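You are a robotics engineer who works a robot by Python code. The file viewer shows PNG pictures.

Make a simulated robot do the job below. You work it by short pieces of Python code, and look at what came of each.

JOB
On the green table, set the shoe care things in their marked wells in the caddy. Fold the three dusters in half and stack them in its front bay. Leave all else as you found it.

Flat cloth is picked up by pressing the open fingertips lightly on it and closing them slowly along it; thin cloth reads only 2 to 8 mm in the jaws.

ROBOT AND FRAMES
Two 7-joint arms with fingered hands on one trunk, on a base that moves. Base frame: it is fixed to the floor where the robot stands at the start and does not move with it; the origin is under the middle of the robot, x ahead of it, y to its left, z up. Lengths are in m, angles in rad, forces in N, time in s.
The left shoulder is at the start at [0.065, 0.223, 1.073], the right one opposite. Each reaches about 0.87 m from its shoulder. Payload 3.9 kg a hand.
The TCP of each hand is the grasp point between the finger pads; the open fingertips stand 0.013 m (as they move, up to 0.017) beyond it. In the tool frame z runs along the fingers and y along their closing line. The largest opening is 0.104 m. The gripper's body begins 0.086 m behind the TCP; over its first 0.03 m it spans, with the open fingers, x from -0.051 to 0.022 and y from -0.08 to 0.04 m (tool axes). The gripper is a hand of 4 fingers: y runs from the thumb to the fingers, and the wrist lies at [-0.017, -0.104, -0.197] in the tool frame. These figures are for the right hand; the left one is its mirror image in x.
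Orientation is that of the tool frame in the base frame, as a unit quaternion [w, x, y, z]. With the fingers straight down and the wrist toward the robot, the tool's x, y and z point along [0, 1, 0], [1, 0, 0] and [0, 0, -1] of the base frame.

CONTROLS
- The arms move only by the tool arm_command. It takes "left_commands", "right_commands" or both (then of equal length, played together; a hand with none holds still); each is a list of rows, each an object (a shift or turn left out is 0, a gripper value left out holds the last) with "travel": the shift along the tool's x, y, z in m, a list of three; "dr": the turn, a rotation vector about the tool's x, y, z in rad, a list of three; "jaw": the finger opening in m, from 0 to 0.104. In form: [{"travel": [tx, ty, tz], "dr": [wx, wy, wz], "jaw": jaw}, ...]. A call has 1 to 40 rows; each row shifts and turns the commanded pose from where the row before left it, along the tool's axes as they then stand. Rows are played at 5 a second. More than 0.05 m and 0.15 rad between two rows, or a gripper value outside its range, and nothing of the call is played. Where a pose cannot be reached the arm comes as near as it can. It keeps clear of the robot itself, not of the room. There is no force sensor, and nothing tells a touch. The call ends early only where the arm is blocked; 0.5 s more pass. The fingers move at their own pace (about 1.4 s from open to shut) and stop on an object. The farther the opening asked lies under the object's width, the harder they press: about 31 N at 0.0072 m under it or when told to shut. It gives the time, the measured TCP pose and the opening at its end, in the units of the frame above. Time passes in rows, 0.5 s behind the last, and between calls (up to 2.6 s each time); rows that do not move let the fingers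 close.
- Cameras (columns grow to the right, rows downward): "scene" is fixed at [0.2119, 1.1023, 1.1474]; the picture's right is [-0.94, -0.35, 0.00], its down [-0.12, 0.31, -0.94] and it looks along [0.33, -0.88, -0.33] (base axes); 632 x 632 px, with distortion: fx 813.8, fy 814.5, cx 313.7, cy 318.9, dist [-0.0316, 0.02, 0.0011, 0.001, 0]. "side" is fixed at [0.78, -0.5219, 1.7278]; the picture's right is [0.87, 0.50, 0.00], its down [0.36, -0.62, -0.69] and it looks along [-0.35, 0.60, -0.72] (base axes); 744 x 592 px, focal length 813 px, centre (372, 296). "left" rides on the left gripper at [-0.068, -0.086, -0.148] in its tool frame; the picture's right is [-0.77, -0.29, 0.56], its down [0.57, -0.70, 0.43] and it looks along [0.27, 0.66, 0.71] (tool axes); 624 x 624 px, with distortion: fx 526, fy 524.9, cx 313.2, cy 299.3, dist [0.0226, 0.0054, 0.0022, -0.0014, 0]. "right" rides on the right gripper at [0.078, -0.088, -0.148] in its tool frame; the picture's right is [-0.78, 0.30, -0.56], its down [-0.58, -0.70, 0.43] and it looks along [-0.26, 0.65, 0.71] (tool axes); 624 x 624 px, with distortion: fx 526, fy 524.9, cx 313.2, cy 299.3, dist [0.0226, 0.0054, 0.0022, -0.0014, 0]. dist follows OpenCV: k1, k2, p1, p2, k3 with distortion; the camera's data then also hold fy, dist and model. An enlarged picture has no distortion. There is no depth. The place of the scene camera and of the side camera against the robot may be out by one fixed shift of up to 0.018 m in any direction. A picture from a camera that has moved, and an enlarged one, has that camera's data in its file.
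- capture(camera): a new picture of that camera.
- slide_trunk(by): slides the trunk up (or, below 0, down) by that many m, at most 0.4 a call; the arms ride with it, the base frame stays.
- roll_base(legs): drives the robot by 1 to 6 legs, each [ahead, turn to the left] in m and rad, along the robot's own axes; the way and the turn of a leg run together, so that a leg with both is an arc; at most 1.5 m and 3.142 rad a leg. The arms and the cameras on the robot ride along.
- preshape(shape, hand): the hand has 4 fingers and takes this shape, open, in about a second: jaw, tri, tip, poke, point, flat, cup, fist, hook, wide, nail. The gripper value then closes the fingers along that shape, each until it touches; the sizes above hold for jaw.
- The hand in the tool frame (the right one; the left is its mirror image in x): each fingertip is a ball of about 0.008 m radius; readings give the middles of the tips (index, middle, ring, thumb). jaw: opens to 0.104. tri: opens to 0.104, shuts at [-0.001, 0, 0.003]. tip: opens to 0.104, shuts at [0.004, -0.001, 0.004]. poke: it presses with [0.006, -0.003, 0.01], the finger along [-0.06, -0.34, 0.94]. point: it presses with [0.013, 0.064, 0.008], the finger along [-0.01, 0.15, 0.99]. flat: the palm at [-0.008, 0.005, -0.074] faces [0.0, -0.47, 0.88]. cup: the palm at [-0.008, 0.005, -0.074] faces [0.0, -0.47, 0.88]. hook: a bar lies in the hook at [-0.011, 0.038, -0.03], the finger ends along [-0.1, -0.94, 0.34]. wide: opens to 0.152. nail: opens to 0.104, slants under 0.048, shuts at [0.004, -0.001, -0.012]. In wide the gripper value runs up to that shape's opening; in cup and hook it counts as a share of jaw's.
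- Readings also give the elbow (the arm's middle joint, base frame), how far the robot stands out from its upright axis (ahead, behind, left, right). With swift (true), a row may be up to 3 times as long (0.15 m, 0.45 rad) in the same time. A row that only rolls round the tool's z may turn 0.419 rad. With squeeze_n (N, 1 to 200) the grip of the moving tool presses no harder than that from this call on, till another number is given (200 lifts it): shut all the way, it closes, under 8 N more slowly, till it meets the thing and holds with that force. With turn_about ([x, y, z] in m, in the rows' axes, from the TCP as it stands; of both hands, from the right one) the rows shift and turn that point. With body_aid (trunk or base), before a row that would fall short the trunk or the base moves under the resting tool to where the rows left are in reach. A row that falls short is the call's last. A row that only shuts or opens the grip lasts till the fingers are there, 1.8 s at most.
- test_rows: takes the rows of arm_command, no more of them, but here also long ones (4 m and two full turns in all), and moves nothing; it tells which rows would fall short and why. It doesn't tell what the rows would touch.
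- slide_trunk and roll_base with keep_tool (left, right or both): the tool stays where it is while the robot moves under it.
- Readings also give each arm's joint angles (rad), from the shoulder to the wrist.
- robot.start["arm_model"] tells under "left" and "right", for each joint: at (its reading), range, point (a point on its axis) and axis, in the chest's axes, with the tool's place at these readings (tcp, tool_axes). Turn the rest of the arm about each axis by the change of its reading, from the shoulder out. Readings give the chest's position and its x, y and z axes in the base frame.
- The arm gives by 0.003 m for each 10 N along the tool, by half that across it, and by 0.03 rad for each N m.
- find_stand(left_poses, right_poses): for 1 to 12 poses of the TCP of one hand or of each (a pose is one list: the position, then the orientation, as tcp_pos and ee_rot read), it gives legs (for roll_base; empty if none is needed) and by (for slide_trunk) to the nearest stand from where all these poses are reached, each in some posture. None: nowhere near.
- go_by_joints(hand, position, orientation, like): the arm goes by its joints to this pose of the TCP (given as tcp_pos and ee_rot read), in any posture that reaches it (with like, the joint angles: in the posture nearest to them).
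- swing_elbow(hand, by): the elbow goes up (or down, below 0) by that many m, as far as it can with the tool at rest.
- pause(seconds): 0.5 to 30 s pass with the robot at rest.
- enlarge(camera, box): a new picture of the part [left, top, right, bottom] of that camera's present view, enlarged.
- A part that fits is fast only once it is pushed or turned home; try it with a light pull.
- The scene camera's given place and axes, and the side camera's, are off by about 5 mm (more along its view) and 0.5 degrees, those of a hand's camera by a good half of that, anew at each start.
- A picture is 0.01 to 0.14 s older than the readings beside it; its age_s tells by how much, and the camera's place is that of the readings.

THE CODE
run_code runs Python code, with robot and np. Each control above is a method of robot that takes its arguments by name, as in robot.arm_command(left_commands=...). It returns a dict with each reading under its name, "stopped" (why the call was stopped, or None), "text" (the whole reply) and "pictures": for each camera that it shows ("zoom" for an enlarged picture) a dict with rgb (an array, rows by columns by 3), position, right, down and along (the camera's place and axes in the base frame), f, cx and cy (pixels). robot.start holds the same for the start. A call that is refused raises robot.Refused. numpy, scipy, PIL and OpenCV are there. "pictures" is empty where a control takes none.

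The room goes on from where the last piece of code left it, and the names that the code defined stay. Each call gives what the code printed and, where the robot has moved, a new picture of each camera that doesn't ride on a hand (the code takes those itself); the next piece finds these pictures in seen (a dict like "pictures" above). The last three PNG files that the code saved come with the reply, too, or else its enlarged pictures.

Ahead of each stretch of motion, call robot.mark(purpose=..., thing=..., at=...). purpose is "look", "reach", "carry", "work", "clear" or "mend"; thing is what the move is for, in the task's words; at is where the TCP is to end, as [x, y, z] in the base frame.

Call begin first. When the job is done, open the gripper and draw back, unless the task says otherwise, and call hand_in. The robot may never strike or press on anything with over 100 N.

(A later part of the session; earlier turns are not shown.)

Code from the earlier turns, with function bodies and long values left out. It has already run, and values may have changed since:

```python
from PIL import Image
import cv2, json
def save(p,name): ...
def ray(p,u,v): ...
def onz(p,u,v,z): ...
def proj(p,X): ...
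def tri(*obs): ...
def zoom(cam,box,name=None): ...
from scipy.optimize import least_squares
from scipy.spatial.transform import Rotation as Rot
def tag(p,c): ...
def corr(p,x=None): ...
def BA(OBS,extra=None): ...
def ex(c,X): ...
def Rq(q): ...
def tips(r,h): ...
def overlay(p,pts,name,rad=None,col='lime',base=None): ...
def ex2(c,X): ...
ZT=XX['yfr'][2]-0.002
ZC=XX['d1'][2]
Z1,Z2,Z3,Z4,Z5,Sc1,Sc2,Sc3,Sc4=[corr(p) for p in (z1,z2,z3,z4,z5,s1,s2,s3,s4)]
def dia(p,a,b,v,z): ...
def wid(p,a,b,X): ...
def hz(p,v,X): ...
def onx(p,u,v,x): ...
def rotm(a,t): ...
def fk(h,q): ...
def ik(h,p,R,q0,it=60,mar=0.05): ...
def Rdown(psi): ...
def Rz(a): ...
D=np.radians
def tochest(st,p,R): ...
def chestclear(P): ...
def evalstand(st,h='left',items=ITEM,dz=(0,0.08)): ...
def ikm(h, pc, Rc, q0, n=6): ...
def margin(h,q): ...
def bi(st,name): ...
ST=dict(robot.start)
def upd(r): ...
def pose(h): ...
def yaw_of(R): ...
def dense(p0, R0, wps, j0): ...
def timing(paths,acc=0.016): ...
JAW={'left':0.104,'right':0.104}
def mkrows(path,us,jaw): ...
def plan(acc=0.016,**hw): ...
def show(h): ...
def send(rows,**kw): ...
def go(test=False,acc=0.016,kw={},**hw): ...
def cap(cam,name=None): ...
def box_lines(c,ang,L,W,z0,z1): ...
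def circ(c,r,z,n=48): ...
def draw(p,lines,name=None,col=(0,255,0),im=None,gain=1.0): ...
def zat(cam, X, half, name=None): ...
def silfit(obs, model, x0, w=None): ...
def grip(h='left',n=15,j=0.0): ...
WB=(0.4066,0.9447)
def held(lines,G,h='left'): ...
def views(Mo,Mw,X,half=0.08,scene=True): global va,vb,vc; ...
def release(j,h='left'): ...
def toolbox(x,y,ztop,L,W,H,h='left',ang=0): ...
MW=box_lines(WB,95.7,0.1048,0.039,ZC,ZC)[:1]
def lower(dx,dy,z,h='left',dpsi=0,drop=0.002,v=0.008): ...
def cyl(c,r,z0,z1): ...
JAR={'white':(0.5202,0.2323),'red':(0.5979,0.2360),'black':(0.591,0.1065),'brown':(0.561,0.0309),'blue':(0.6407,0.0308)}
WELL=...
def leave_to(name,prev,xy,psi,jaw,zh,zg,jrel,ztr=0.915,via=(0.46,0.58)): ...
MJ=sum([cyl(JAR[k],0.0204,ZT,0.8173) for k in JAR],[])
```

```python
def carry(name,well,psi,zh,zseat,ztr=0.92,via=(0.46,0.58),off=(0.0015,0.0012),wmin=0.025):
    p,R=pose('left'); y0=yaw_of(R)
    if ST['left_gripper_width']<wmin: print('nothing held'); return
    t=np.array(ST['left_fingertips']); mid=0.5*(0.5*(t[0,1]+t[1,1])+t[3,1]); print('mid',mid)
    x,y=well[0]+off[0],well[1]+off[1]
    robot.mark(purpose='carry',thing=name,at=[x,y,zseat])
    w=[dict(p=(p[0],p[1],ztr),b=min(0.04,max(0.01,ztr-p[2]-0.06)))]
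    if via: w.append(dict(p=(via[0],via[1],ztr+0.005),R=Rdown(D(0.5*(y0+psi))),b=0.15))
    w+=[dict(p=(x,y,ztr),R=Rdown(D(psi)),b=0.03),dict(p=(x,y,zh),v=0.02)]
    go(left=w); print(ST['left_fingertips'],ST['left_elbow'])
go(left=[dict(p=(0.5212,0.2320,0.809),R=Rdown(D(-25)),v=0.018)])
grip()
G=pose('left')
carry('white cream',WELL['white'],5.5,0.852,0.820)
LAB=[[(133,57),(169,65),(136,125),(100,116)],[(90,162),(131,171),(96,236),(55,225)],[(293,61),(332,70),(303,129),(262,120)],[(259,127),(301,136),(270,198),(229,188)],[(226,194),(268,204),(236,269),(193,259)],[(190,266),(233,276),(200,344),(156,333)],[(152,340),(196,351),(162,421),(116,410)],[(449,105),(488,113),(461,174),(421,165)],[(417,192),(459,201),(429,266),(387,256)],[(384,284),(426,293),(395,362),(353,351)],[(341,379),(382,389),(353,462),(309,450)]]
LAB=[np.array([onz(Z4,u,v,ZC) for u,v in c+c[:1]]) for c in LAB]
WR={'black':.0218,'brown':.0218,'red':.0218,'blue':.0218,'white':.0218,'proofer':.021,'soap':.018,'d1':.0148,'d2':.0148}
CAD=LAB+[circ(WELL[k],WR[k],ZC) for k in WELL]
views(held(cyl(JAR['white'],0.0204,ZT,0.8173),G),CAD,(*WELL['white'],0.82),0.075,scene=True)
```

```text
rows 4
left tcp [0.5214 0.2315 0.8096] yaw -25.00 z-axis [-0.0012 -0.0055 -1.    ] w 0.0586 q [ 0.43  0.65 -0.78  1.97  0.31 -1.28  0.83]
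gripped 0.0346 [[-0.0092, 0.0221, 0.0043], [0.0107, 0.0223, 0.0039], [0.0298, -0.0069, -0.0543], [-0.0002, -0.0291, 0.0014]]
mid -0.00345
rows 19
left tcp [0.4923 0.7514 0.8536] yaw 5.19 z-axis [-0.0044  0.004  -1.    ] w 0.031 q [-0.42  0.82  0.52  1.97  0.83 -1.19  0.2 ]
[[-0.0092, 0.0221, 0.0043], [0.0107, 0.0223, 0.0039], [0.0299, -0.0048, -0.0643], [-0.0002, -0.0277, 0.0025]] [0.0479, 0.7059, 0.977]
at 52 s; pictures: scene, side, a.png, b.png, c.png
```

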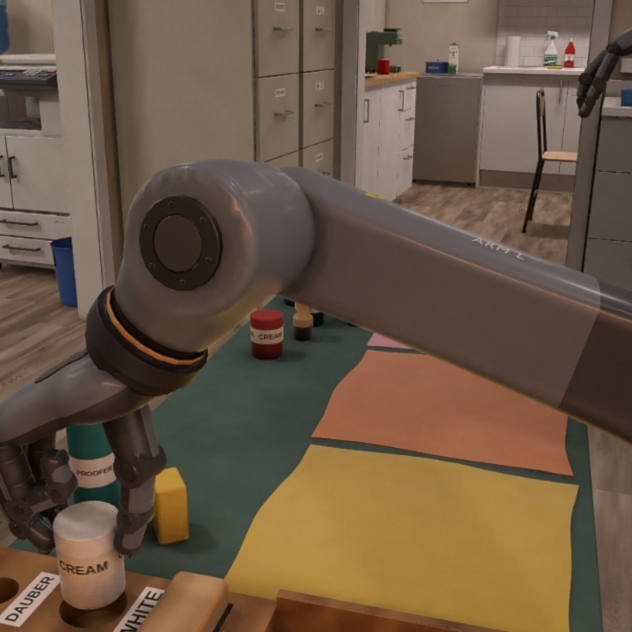

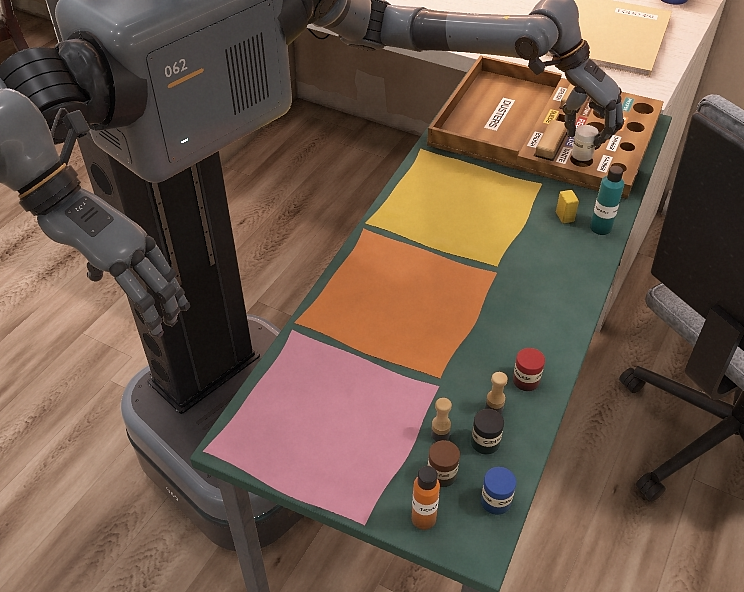

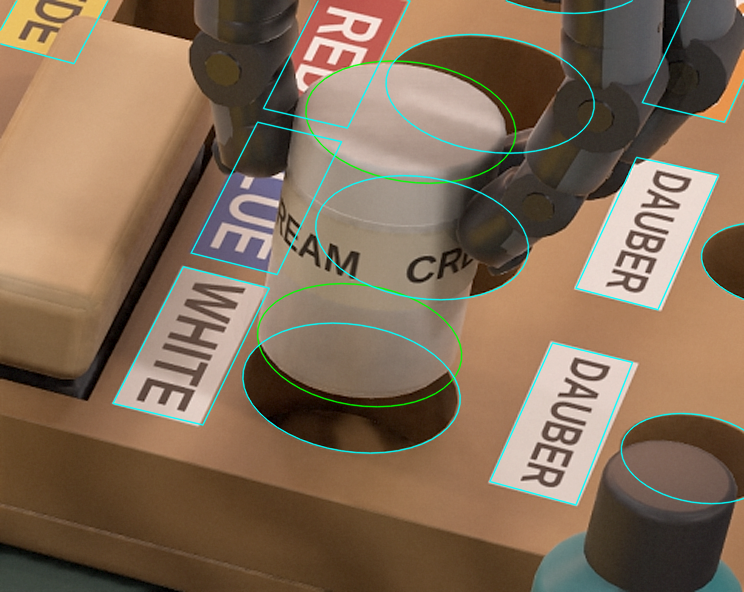

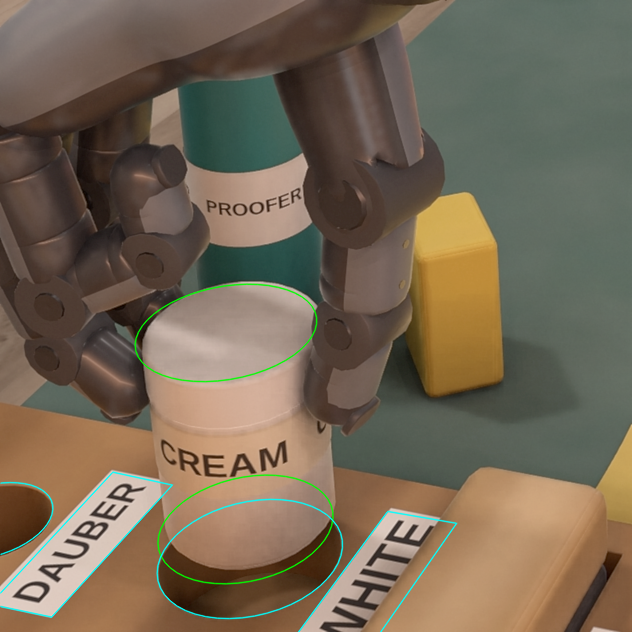

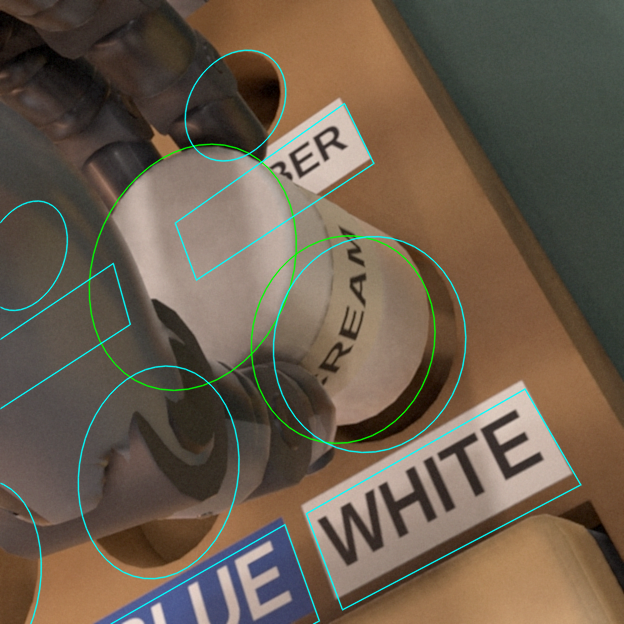

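```python
from scipy.ndimage import map_coordinates,gaussian_filter
def smooth(p):
    if '_s' not in p: p['_s']=gaussian_filter(np.asarray(p['rgb']).astype(float),(1.2,1.2,0))
    return p['_s']
def resample(uv,step):
    d=np.r_[0,np.cumsum(np.linalg.norm(np.diff(uv,axis=0),axis=1))]; s=np.arange(step/2,d[-1],step)
    f=lambda s:np.c_[np.interp(s,d,uv[:,0]),np.interp(s,d,uv[:,1])]
    t=f(s+2)-f(s-2); t/=np.linalg.norm(t,axis=1)[:,None]+1e-9
    return f(s),np.c_[t[:,1],-t[:,0]],s/d[-1]
def search(p,pts,nrm,rng,thr=2.0):
    I=smooth(p);H,W=I.shape[:2];k=np.arange(-rng-1,rng+1.01,0.5)
    S=pts[:,None]+nrm[:,None]*k[None,:,None]
    V=np.stack([map_coordinates(I[...,c],[S[...,1],S[...,0]],order=1) for c in range(3)],-1)
    g=np.linalg.norm(V[:,2:]-V[:,:-2],axis=2); kk=k[1:-1]
    i=np.argmax(g*np.exp(-0.5*(kk/(rng*0.9))**2),1); gm=g[np.arange(len(i)),i]
    ok=(gm>thr)&(i>1)&(i<len(kk)-2)&(S[...,0].min(1)>1)&(S[...,0].max(1)<W-2)&(S[...,1].min(1)>1)&(S[...,1].max(1)<H-2)
    return pts+nrm*kk[i][:,None],ok
def shifted(p,d): q=dict(p); q['position']=np.array(p['position'])+d; return q
def fitcam(p,curves,d0=np.zeros(3)):
    # shift of the camera that lays the caddy's labels and rims on the picture
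    d=np.array(d0,float); smooth(p)
    X=np.concatenate([np.concatenate([np.linspace(c[i],c[i+1],12,endpoint=False)[1:] if len(c)<8 else c[i:i+1] for i in range(len(c)-1)]) for c in curves])
    T=np.concatenate([np.concatenate([np.tile(c[i+1]-c[i],(11 if len(c)<8 else 1,1)) for i in range(len(c)-1)]) for c in curves]); T/=np.linalg.norm(T,axis=1)[:,None]
    f=((X-p['position'])@p['along']>0.05); X=X[f];T=T[f]
    for rng in (20,14,8,5,4):
        q=shifted(p,d); uv=proj(q,X); t=proj(q,X+T*1e-3)-uv; t/=np.linalg.norm(t,axis=1)[:,None]; n=np.c_[t[:,1],-t[:,0]]
        E,ok=search(p,uv,n,rng,4.0)
        fr=lambda x:np.r_[((proj(shifted(p,x),X[ok])-E[ok])*n[ok]).sum(1),x/0.004]
        s=least_squares(fr,d,loss='cauchy',f_scale=rng/5,x_scale=1e-3); d=s.x
    return d,int((np.abs(s.fun[:-3])<1.5).sum())
def solid(prof,x,n=72):
    # prof: (r,z) from the bottom; x: bottom centre and lean (dx/dz, dy/dz)
    t=np.linspace(0,2*np.pi,n,endpoint=False); ax=np.array([x[3],x[4],1.]);ax/=np.linalg.norm(ax)
    u=np.cross([0,1,0],ax);u/=np.linalg.norm(u);w=np.cross(ax,u)
    return np.concatenate([x[:3]+z*ax+r*(np.cos(t)[:,None]*u+np.sin(t)[:,None]*w) for r,z in prof])
def hull(p,X):
    uv=proj(p,X); H=uv[cv2.convexHull(uv.astype(np.float32),returnPoints=False)[:,0]]; return np.r_[H,H[:1]]
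def hdist(H,Q):
    E=np.diff(H,axis=0);l=np.linalg.norm(E,axis=1);k=l>1e-2;E=E[k];A=H[:-1][k];n=np.c_[E[:,1],-E[:,0]]/l[k][:,None]
    if ((H.mean(0)-A)*n).sum(1).mean()>0:n=-n
    return ((Q[:,None]-A[None])*n[None]).sum(2).max(1)
def fitobj(ps,parts,x0,sig,names=None,rngs=(14,9,6,4)):
    x=np.array(x0,float);x0=x.copy()
    for rng in rngs:
        EE=[]
        for p in ps:
            Hs=[hull(p,X) for X in parts(x)]
            for i,H in enumerate(Hs):
                pts,n,_=resample(H,7); E,ok=search(p,pts,n,rng)
                for j,H2 in enumerate(Hs):
                    if j!=i: ok&=hdist(H2,pts)>2
                EE.append((p,i,E[ok]))
        def fr(x):
            Xs=parts(x); return np.concatenate([hdist(hull(p,Xs[i]),E) for p,i,E in EE if len(E)]+[(x-x0)/sig])
        s=least_squares(fr,x,loss='cauchy',f_scale=max(1,rng/5),x_scale=np.array(sig),diff_step=None); x=s.x
    ims=[]
    for p in ps:
        im=draw(p,[],gain=1.25)
        for X in parts(x): cv2.polylines(im,[np.round(hull(p,X)*16).astype(np.int32)],True,(0,255,0),1,cv2.LINE_AA,4)
        for q,i,E in EE:
            if q is p and len(E):
                dd=hdist(hull(p,parts(x)[i]),E)
                for e,d_ in zip(E,dd): cv2.circle(im,(int(e[0]+.5),int(e[1]+.5)),1,(255,0,0) if abs(d_)>1.5 else (255,255,0),-1)
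        ims.append(im)
    return x,ims
PJ=[(0.0182,0),(0.0193,0.0005),(0.0198,0.0016),(0.0198,0.040),(0.0204,0.0402),(0.0204,0.0524),(0.020,0.0532),(0.0192,0.0535)]
def align(prof,well,zb,scene=False,parts=None,x0=None,sig=(0.004,0.004,0.004,0.03,0.03)):
    global fitx,camd
    pc=corr(vc); camd,n=fitcam(pc,CAD); pc=shifted(pc,camd); print('hand camera shift',camd*1000,'inliers',n)
    p,R=pose('left')
    if x0 is None: x0=np.r_[p[:2]+R[:2,1]*-0.002+camd[:2],p[2]-zb+camd[2],0,0]
    ps=[corr(va),pc]+([corr(vb)] if scene else [])
    fitx,ims=fitobj(ps,parts or (lambda x:[solid(prof,x)]),x0,np.array(sig))
    for im,q,nm in zip(ims,ps,('a.png','c.png','b.png')): draw(q,CAD,nm,(0,255,255),im)
    print('bottom',fitx[:3],'lean/other',fitx[3:],'to well mm',(np.array(well)-fitx[:2])*1000,'tcp-bottom',p-fitx[:3])
    return np.array(well)-fitx[:2]
dxy=align(PJ,WELL['white'],0.046,scene=True)
```

```text
hand camera shift [-2.0952 -0.4381  0.0628] inliers 108
bottom [0.4905 0.7497 0.8085] lean/other [-0.0219  0.0244] to well mm [0.8182 0.9107] tcp-bottom [0.0018 0.0017 0.0451]
at 52 s; pictures: a.png, c.png, b.png
```

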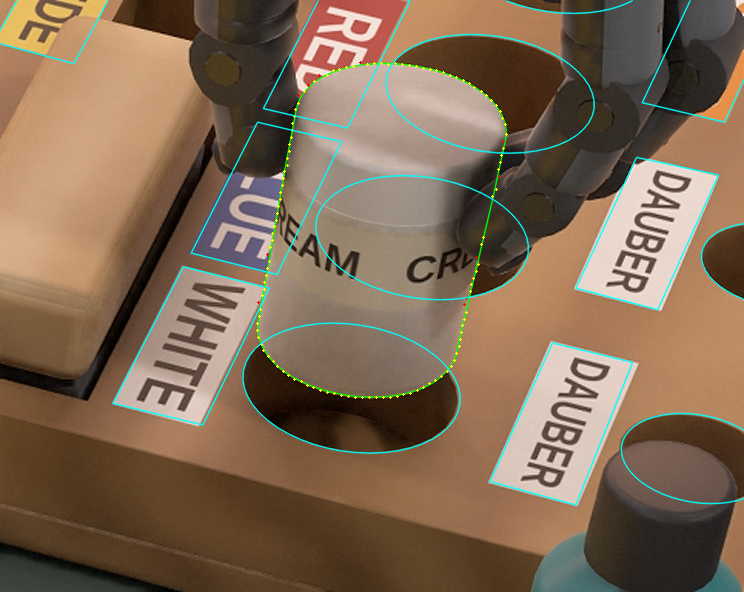

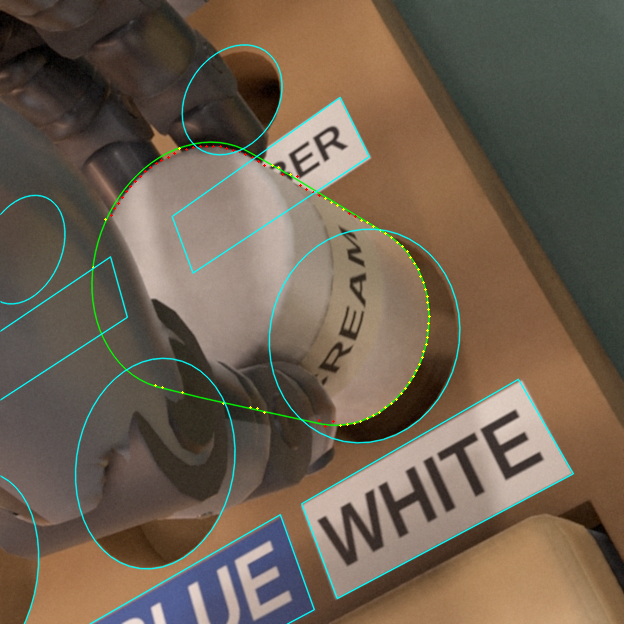

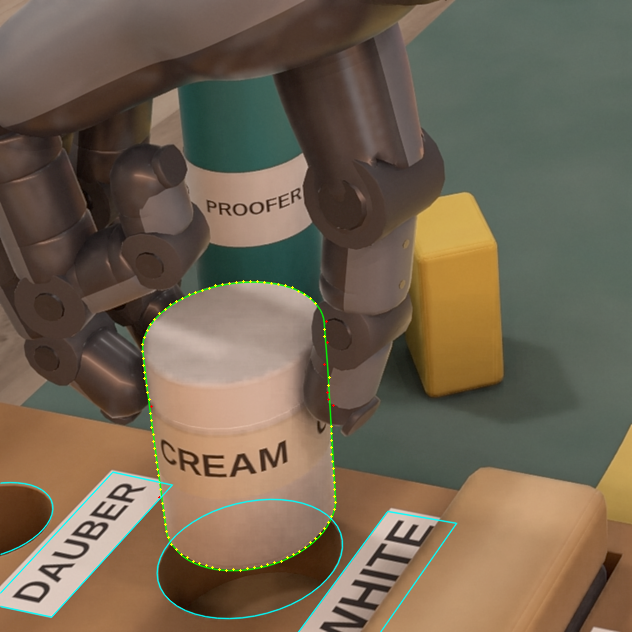

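```python
def seat(dxy,zfloor=0.7750):
    p,R=pose('left'); d=np.array(dxy)-fitx[3:5]*0.008
    lower(d[0],d[1],p[2]-(fitx[2]-zfloor))
    print(ST['left_fingertips'])
    p2,_=pose('left'); return np.r_[fitx[:3]+p2-p,fitx[3:]]
xs=seat(dxy)
def seated(prof,xs,half=0.075,parts=None):
    global va,vc
    va=zat('side',xs[:3]+[0,0,0.04],half); vc=zat('left',xs[:3]+[0,0,0.04],0.06)
    for q,nm in ((corr(va),'a.png'),(shifted(corr(vc),camd),'c.png')):
        im=draw(q,[],gain=1.25)
        for X in (parts(xs) if parts else [solid(prof,xs)]): cv2.polylines(im,[np.round(hull(q,X)*16).astype(np.int32)],True,(0,255,0),1,cv2.LINE_AA,4)
        Image.fromarray(im).save(nm)
seated(PJ,xs)
```

```text
rows 5
left tcp [0.4935 0.7523 0.8206] yaw 5.68 z-axis [-0.003   0.0027 -1.    ] w 0.0318 q [-0.41  0.78  0.46  1.92  0.78 -1.12  0.19]
[[-0.0092, 0.0221, 0.0043], [0.0107, 0.0223, 0.0039], [0.0299, -0.0048, -0.0643], [-0.0002, -0.0277, 0.0025]]
at 53 s; pictures: scene, side, a.png, c.png
```

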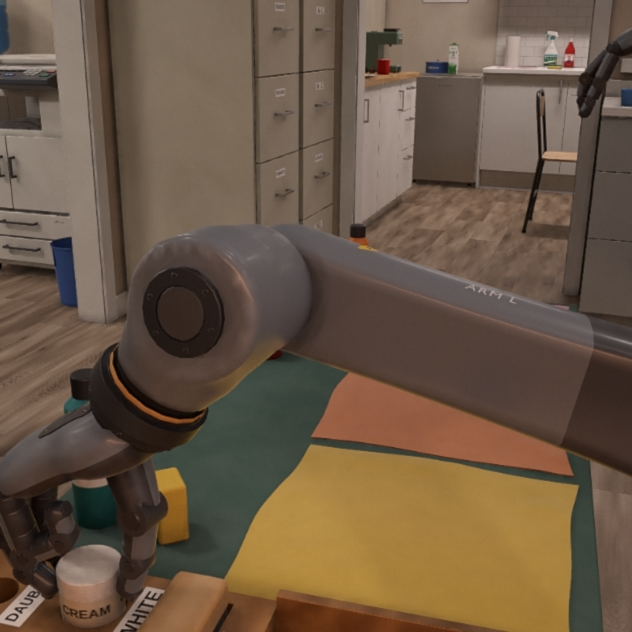

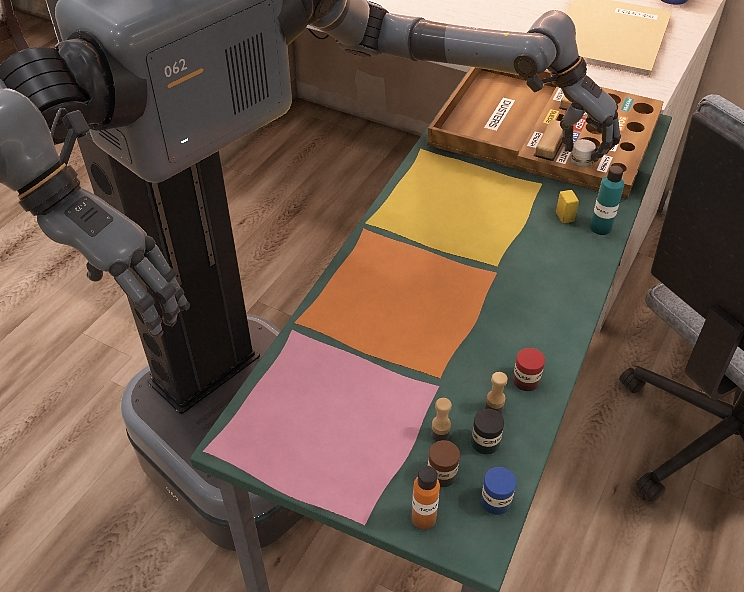

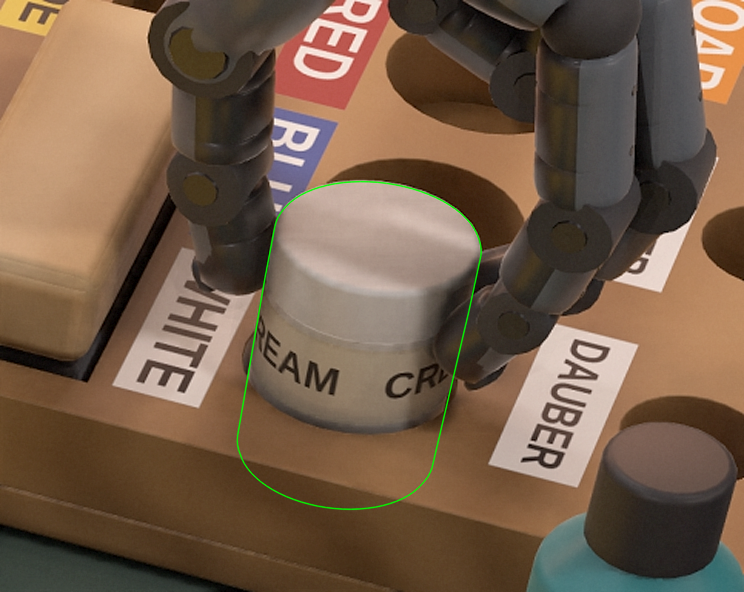

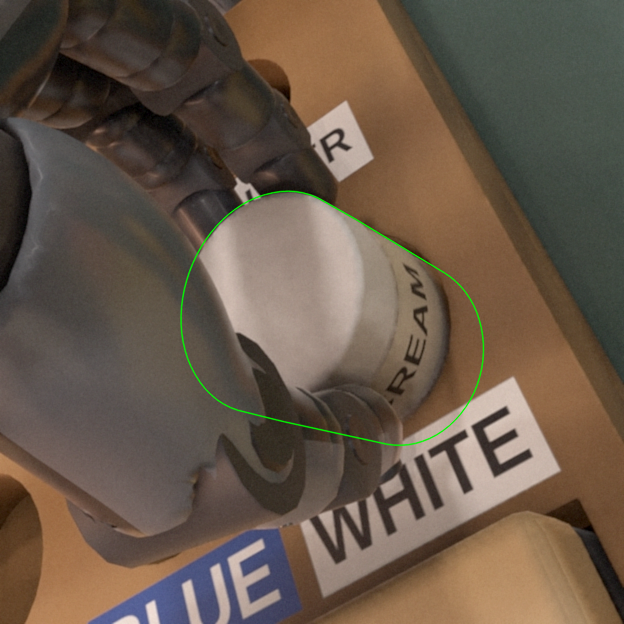

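```python
def pickxy(xy,psi,dy=0.0015): return (xy[0]+dy*np.cos(D(psi)),xy[1]+dy*np.sin(D(psi)))
leave_to('red cream','white cream',pickxy(JAR['red'],-15),-15,0.058,0.848,0.809,0.050,via=(0.47,0.58))
del JAR['white']
MJ=sum([cyl(JAR[k],0.0204,ZT,0.8173) for k in JAR],[])
va=zat('side',(*WELL['white'],0.81),0.06); vb=zat('scene',(*WELL['white'],0.81),0.05)
x,ims=fitobj([corr(va),corr(vb)],lambda x:[solid(PJ,x)],np.r_[WELL['white'],0.775,0,0],np.array([.001,.001,.004,.005,.005])); print(x); Image.fromarray(ims[0]).save('b.png')
views(MJ,[],(*JAR['red'],0.80),0.09,scene=False)
```

```text
rows 18
left tcp [0.5976 0.2355 0.8479] yaw -15.21 z-axis [-0.0016 -0.0012 -1.    ] w 0.0576 q [ 0.61  0.59 -0.72  1.76  0.37 -1.35  0.88]
elbow [0.2939, 0.55, 0.9659]
[ 0.4909  0.7506  0.7754 -0.01    0.0073]
at 59 s; pictures: scene, side, b.png, a.png, c.png
```

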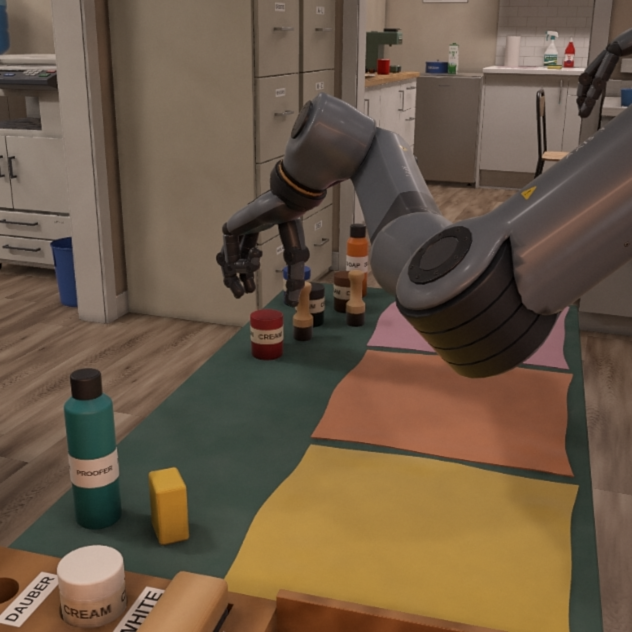

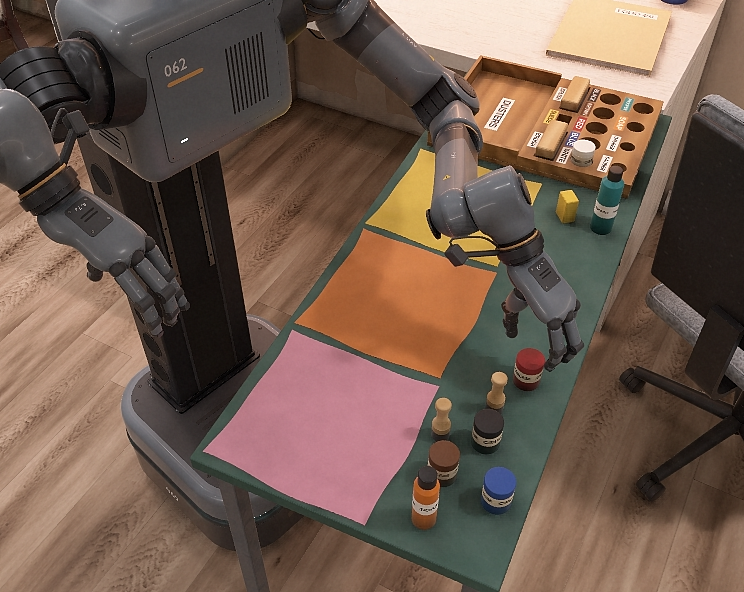

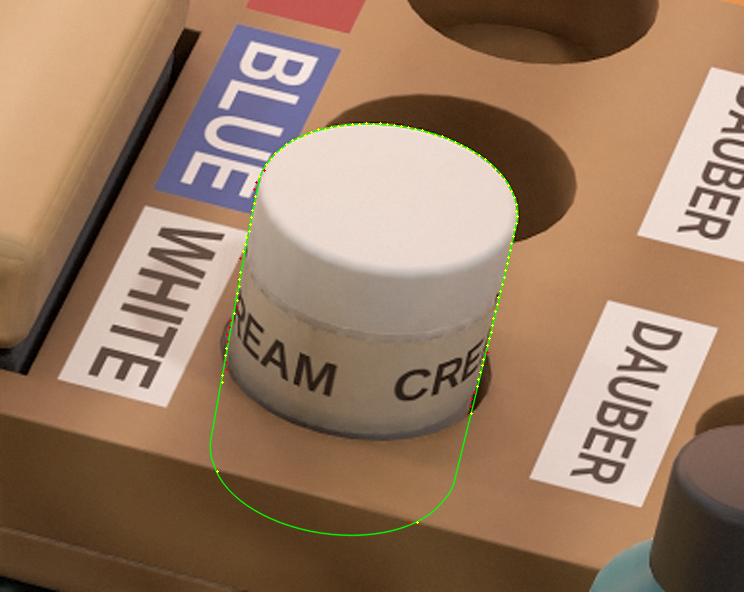

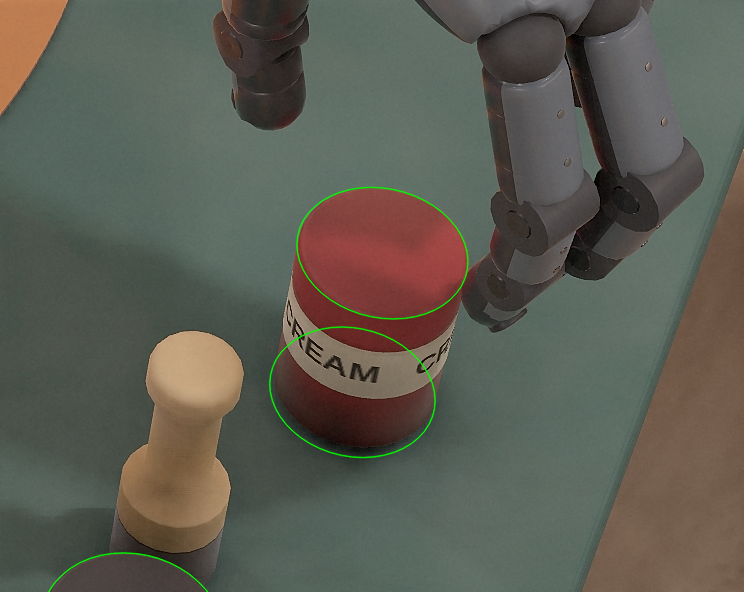

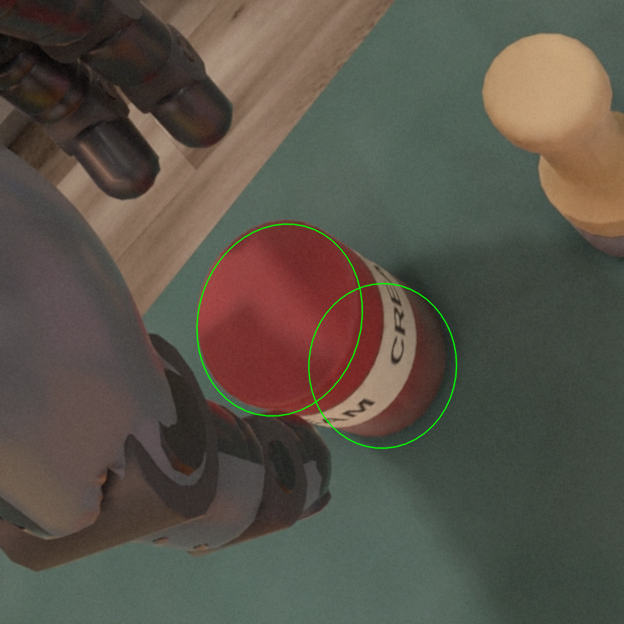

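```python
def down(xy,psi,z): go(left=[dict(p=(xy[0],xy[1],z),R=Rdown(D(psi)),v=0.018)])
down(pickxy(JAR['red'],-15,0.003),-15,0.809)
grip()
carry('red cream',WELL['red'],5.5,0.851,0.820,off=(0.003,0.002))
def look(well,zc,half=0.075,scene=False):
    global va,vb,vc
    X=(well[0],well[1],zc); va=zat('side',X,half); vc=zat('left',X,max(0.065,half*0.85))
    if scene: vb=zat('scene',X,half)
look(WELL['red'],0.825); dxy=align(PJ,WELL['red'],0.045)
```

```text
rows 3
left tcp [0.6024 0.2354 0.8088] yaw -15.11 z-axis [ 0.0048  0.0036 -1.    ] w 0.0576 q [ 0.58  0.56 -0.76  1.68  0.31 -1.26  0.89]
gripped 0.0314 [[-0.0087, 0.0191, 0.0036], [0.0106, 0.0193, 0.0038], [0.0299, -0.0062, -0.0566], [-0.0002, -0.0308, 0.0031]]
mid -0.0058
rows 22
left tcp [0.4802 0.8651 0.8517] yaw 5.68 z-axis [-0.0043  0.0012 -1.    ] w 0.0288 q [-0.38  0.89  0.66  1.65  1.03 -1.16 -0.11]
[[-0.0087, 0.0191, 0.0036], [0.0107, 0.0177, 0.0042], [0.0304, -0.0044, -0.0628], [-0.0002, -0.0308, 0.0031]] [0.0629, 0.7179, 0.993]
hand camera shift [-2.7252 -1.7955  2.8466] inliers 196
bottom [0.4758 0.8631 0.8082] lean/other [-0.0225 -0.0002] to well mm [5.2402 0.558 ] tcp-bottom [0.0044 0.002  0.0435]
at 66 s; pictures: scene, side, a.png, c.png
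```

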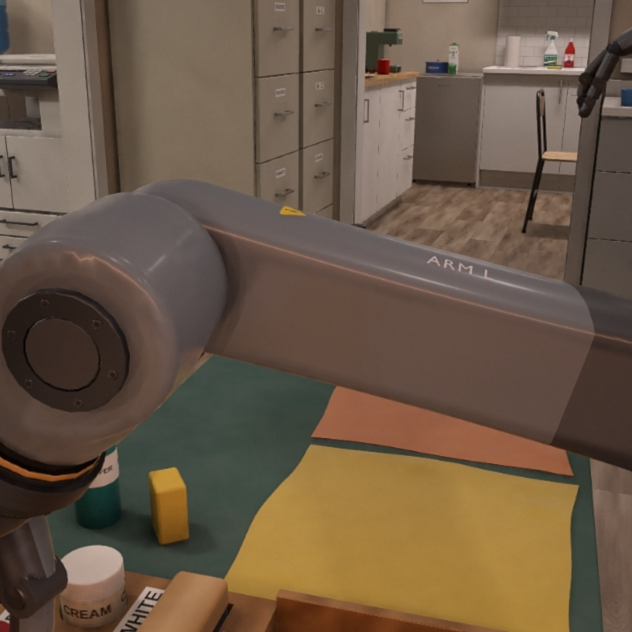

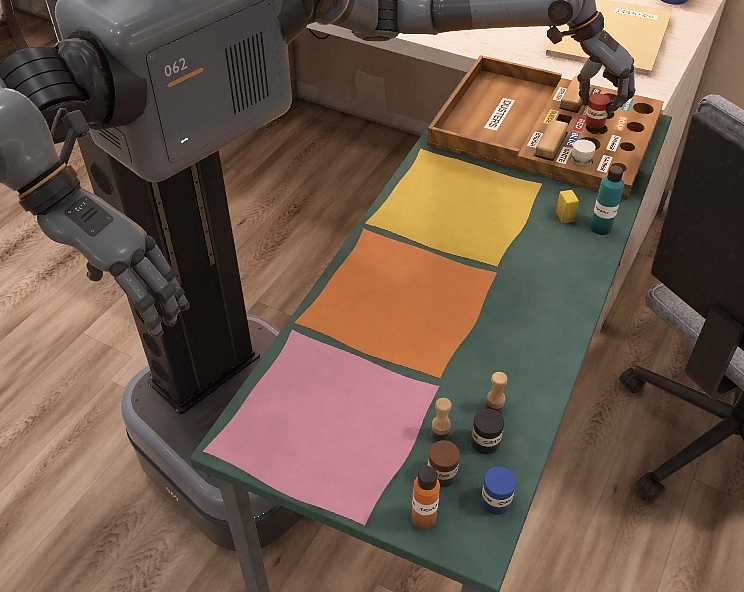

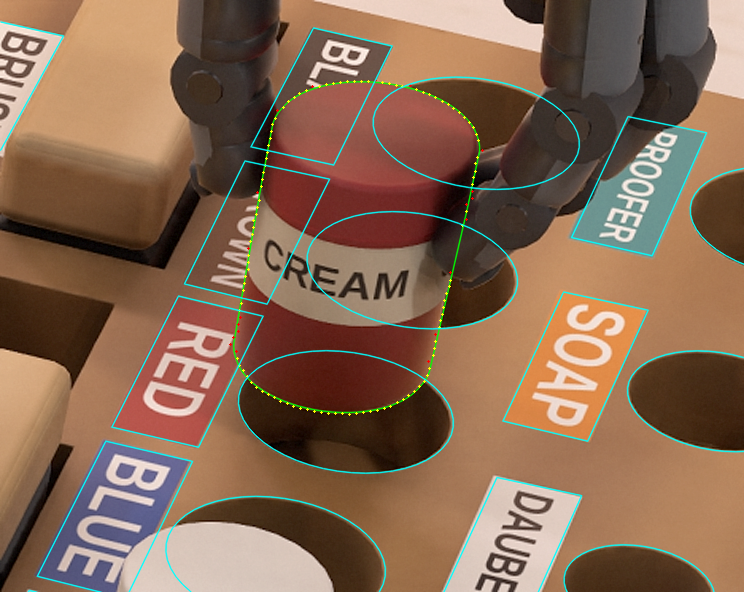

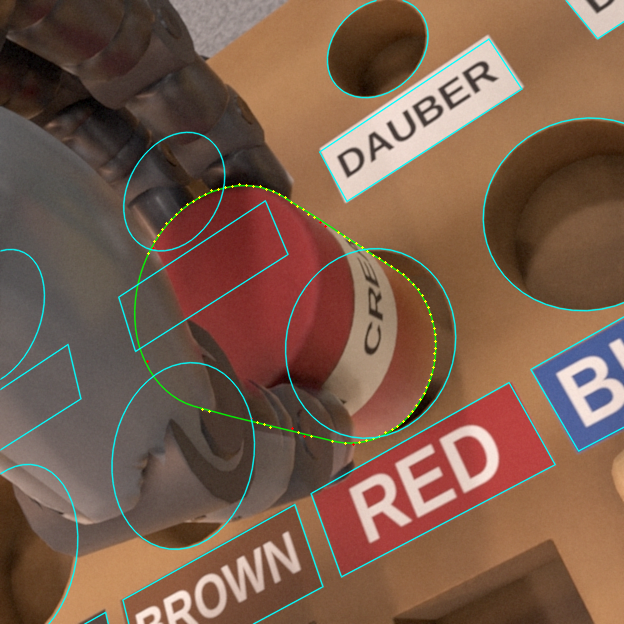

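```python
CMD={h:pose(h) for h in('left','right')}
def resetcmd():
    for h in CMD: CMD[h]=pose(h)
def plan(acc=0.016,**hw):
    paths={h:dense(*CMD[h],w,JAW[h]) for h,w in hw.items()}
    us=timing(list(paths.values()),acc)
    return {h:mkrows(paths[h],us,any('j' in w for w in hw[h])) for h in hw}
def go(test=False,acc=0.016,kw={},blend=0.3,**hw):
    pl=plan(acc,**hw); rows={h:v[0] for h,v in pl.items()}
    print('rows',len(next(iter(rows.values()))))
    if test: 
        r=robot.test_rows(**{h+'_commands':v[:40] for h,v in rows.items()}); print(r['text']); return r
    r=send(rows,**kw)
    for h in hw:
        p,R=pl[h][1][-1],pl[h][2][-1].as_matrix(); pm,Rm=pose(h); e=Rot.from_matrix(Rm@R.T).as_rotvec()
        if r.get('stopped') or np.linalg.norm(pm-p)>0.008: print('off by',pm-p); CMD[h]=(pm,Rm)
        else: CMD[h]=(p+blend*(pm-p),Rot.from_rotvec(blend*e).as_matrix()@R)
    return r
def lower(dx,dy,z,h='left',dpsi=0,drop=0.002,v=0.008):
    pm,_=pose(h); p,R=CMD[h]; R=Rz(D(dpsi))@R
    return go(**{h:[dict(p=p+[dx,dy,-drop],R=R,b=0.001,v=0.005),dict(p=(p[0]+dx,p[1]+dy,z+p[2]-pm[2]),v=v)]})
xs=seat(dxy); print(xs); seated(PJ,xs)
```

```text
rows 6
left tcp [0.4857 0.8662 0.8195] yaw 5.84 z-axis [-0.0028 -0.0001 -1.    ] w 0.0288 q [-0.35  0.87  0.61  1.59  1.01 -1.1  -0.14]
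[[-0.0087, 0.0191, 0.0036], [0.0107, 0.0177, 0.0042], [0.0304, -0.0044, -0.0628], [-0.0002, -0.0308, 0.0031]]
[ 0.4813  0.8642  0.776  -0.0225 -0.0002]
at 68 s; pictures: scene, side, a.png, c.png
```

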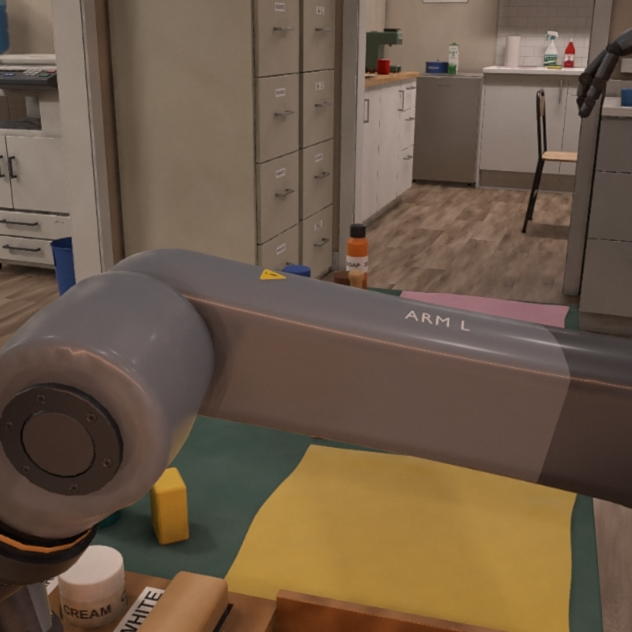

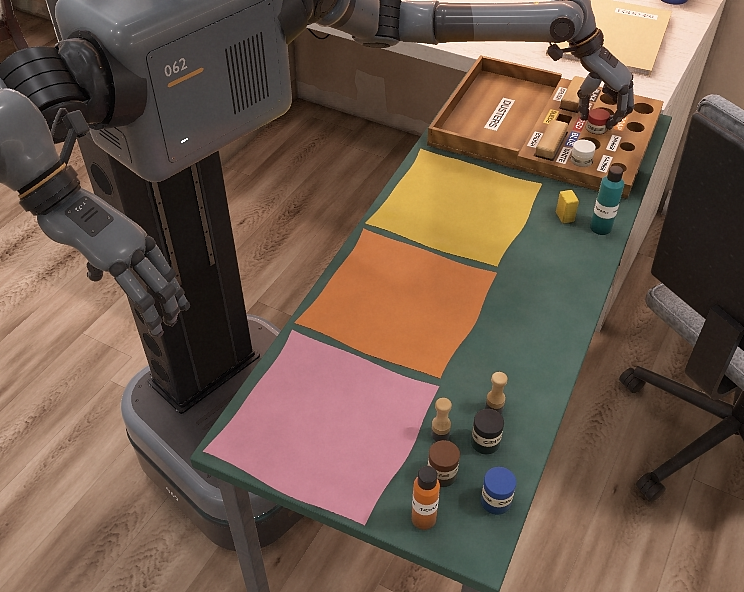

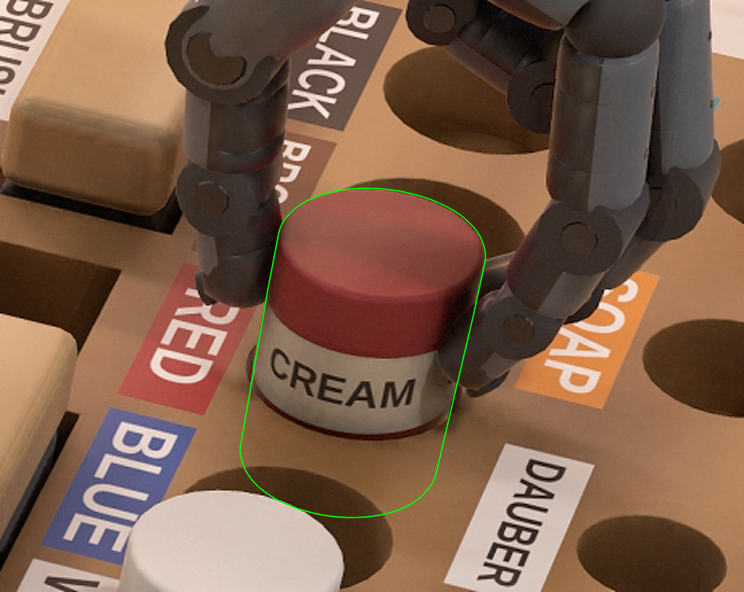

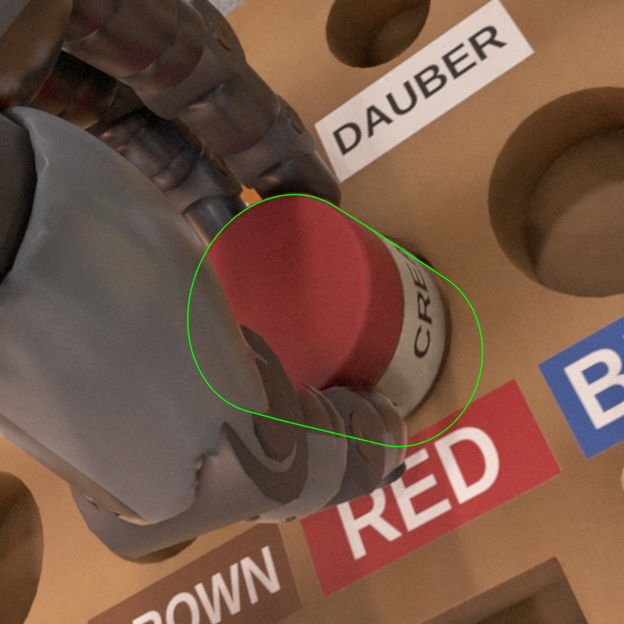

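```python
def stand():
    c=ST['chest position']; a=np.array(ST['chest axes']); return (c[0],c[1],np.arctan2(a[1,0],a[0,0]),c[2])
print(stand(),ST['robot x, y, heading'])
def chk(p,psi,h='left'):
    q,e=ikm(h,*tochest(stand(),p,Rdown(D(psi))),np.array(ST[h+'_joint angles'])); print(np.round(q,2),round(e,4))
chk((*JAR['blue'],0.809),-30); chk((0.57,-0.039,0.845),-40)
r=go(test=True,left=[dict(p=(0.486,0.866,0.915)),dict(p=(0.47,0.58,0.92),R=Rdown(D(-12))),dict(p=(*JAR['blue'],0.915),R=Rdown(D(-30))),dict(p=(*JAR['blue'],0.809))])
if 'every row is in reach' in r['text']:
    leave_to('blue cream','red cream',JAR['blue'],-30,0.056,0.848,0.809,0.056,via=(0.48,0.56))
    JAR.pop('red')
    MJ=sum([cyl(JAR[k],0.0204,ZT,0.8173) for k in JAR],[])
    views(MJ,[],(0.61,0.04,0.80),0.1,scene=False)
```

```text
(-0.044, 0.2745, np.float64(0.23876952125833073), 1.1521) [-0.0421, 0.2752, -0.242]
[ 1.48 -0.35 -1.7   0.47  1.19 -0.59  0.8 ] 0.0945
[ 1.58 -0.35 -1.67  0.63  1.26 -0.65  0.75] 0.0893
rows 25
every row is in reach
left fingertips at the last pose, as now bent (base frame): [[0.654, 0.015, 0.806], [0.663, 0.032, 0.806], [0.652, 0.06, 0.874], [0.615, 0.047, 0.807]]
rows 25
left tcp [0.6418 0.0308 0.8485] yaw -29.59 z-axis [ 0.001  -0.0017 -1.    ] w 0.0562 q [ 1.1   0.12 -0.91  0.94  0.53 -1.05  0.7 ]
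elbow [0.3361, 0.3669, 1.0361]
at 75 s; pictures: scene, side, a.png, c.png
```

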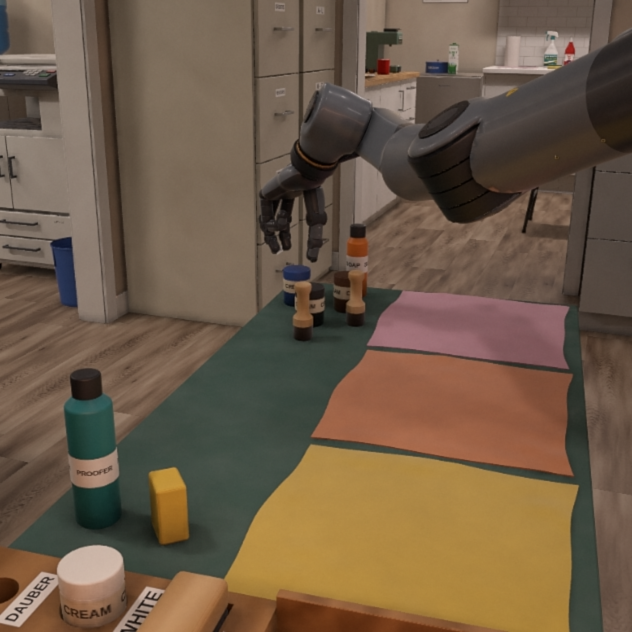

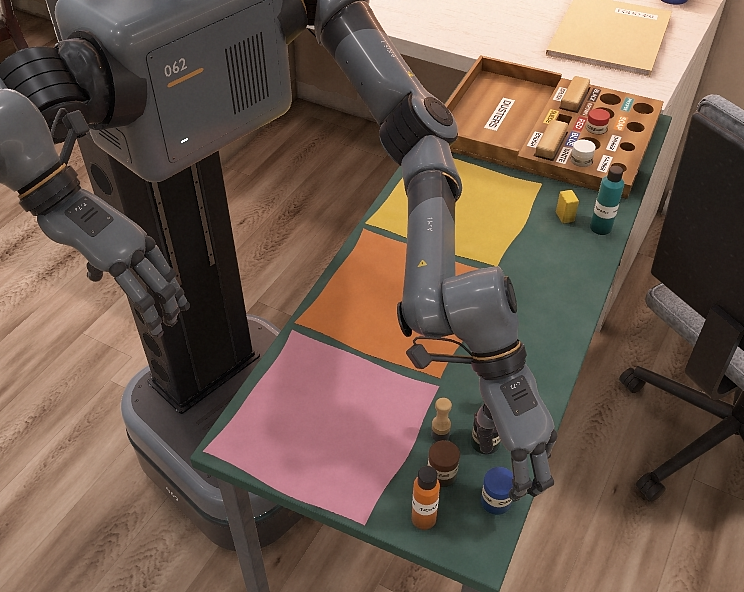

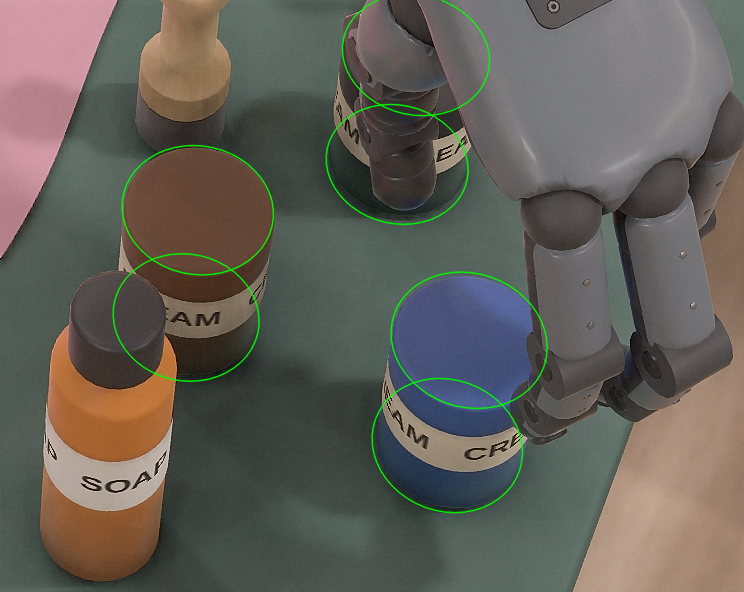

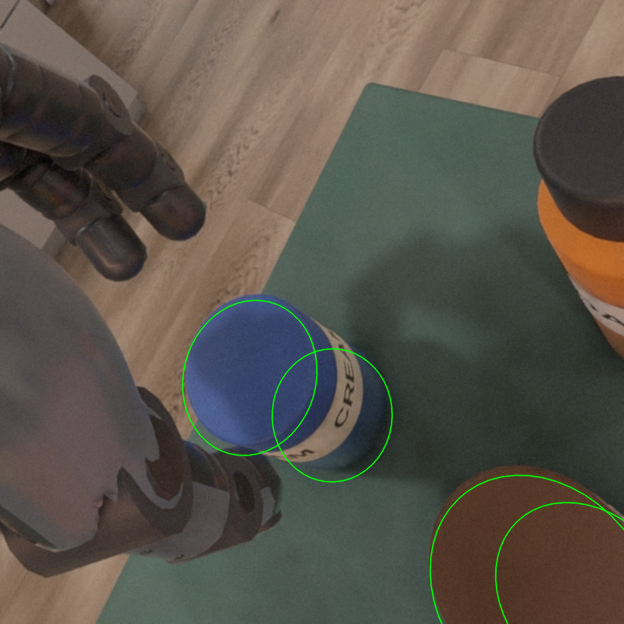

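```python
def stand():
    c=ST['chest position']; a=np.array(ST['chest axes']); return (c[0],c[1],np.arctan2(a[0,1],a[0,0]),c[2])
down((0.6409,0.0298),-30,0.809)
grip()
carry('blue cream',WELL['blue'],5.5,0.851,0.820,off=(0.002,0.0015),ztr=0.925,via=(0.48,0.56))
look(WELL['blue'],0.825); dxy=align(PJ,WELL['blue'],0.045)
```

```text
rows 3
left tcp [0.6415 0.0301 0.8097] yaw -30.10 z-axis [ 0.001  -0.0017 -1.    ] w 0.0562 q [ 1.08  0.07 -0.93  0.83  0.52 -0.96  0.69]
gripped 0.0316 [[-0.009, 0.0234, 0.0034], [0.0119, 0.0221, 0.0041], [0.03, -0.0069, -0.0585], [0.0007, -0.0266, 0.0028]]
mid -0.0019249999999999996
rows 26
left tcp [0.489  0.8091 0.8511] yaw 5.27 z-axis [ 0.0028  0.0001 -1.    ] w 0.0304 q [-0.39  0.84  0.6   1.82  0.93 -1.17  0.03]
[[-0.009, 0.0234, 0.0034], [0.0119, 0.0221, 0.0041], [0.0299, -0.0049, -0.0646], [0.0012, -0.0268, 0.0034]] [0.0541, 0.709, 0.9799]
hand camera shift [-2.4442 -1.4554  1.7544] inliers 175
bottom [0.4847 0.8084 0.8092] lean/other [ 0.0276 -0.0589] to well mm [ 1.383  -1.3159] tcp-bottom [0.0043 0.0007 0.0419]
at 83 s; pictures: scene, side, a.png, c.png
```

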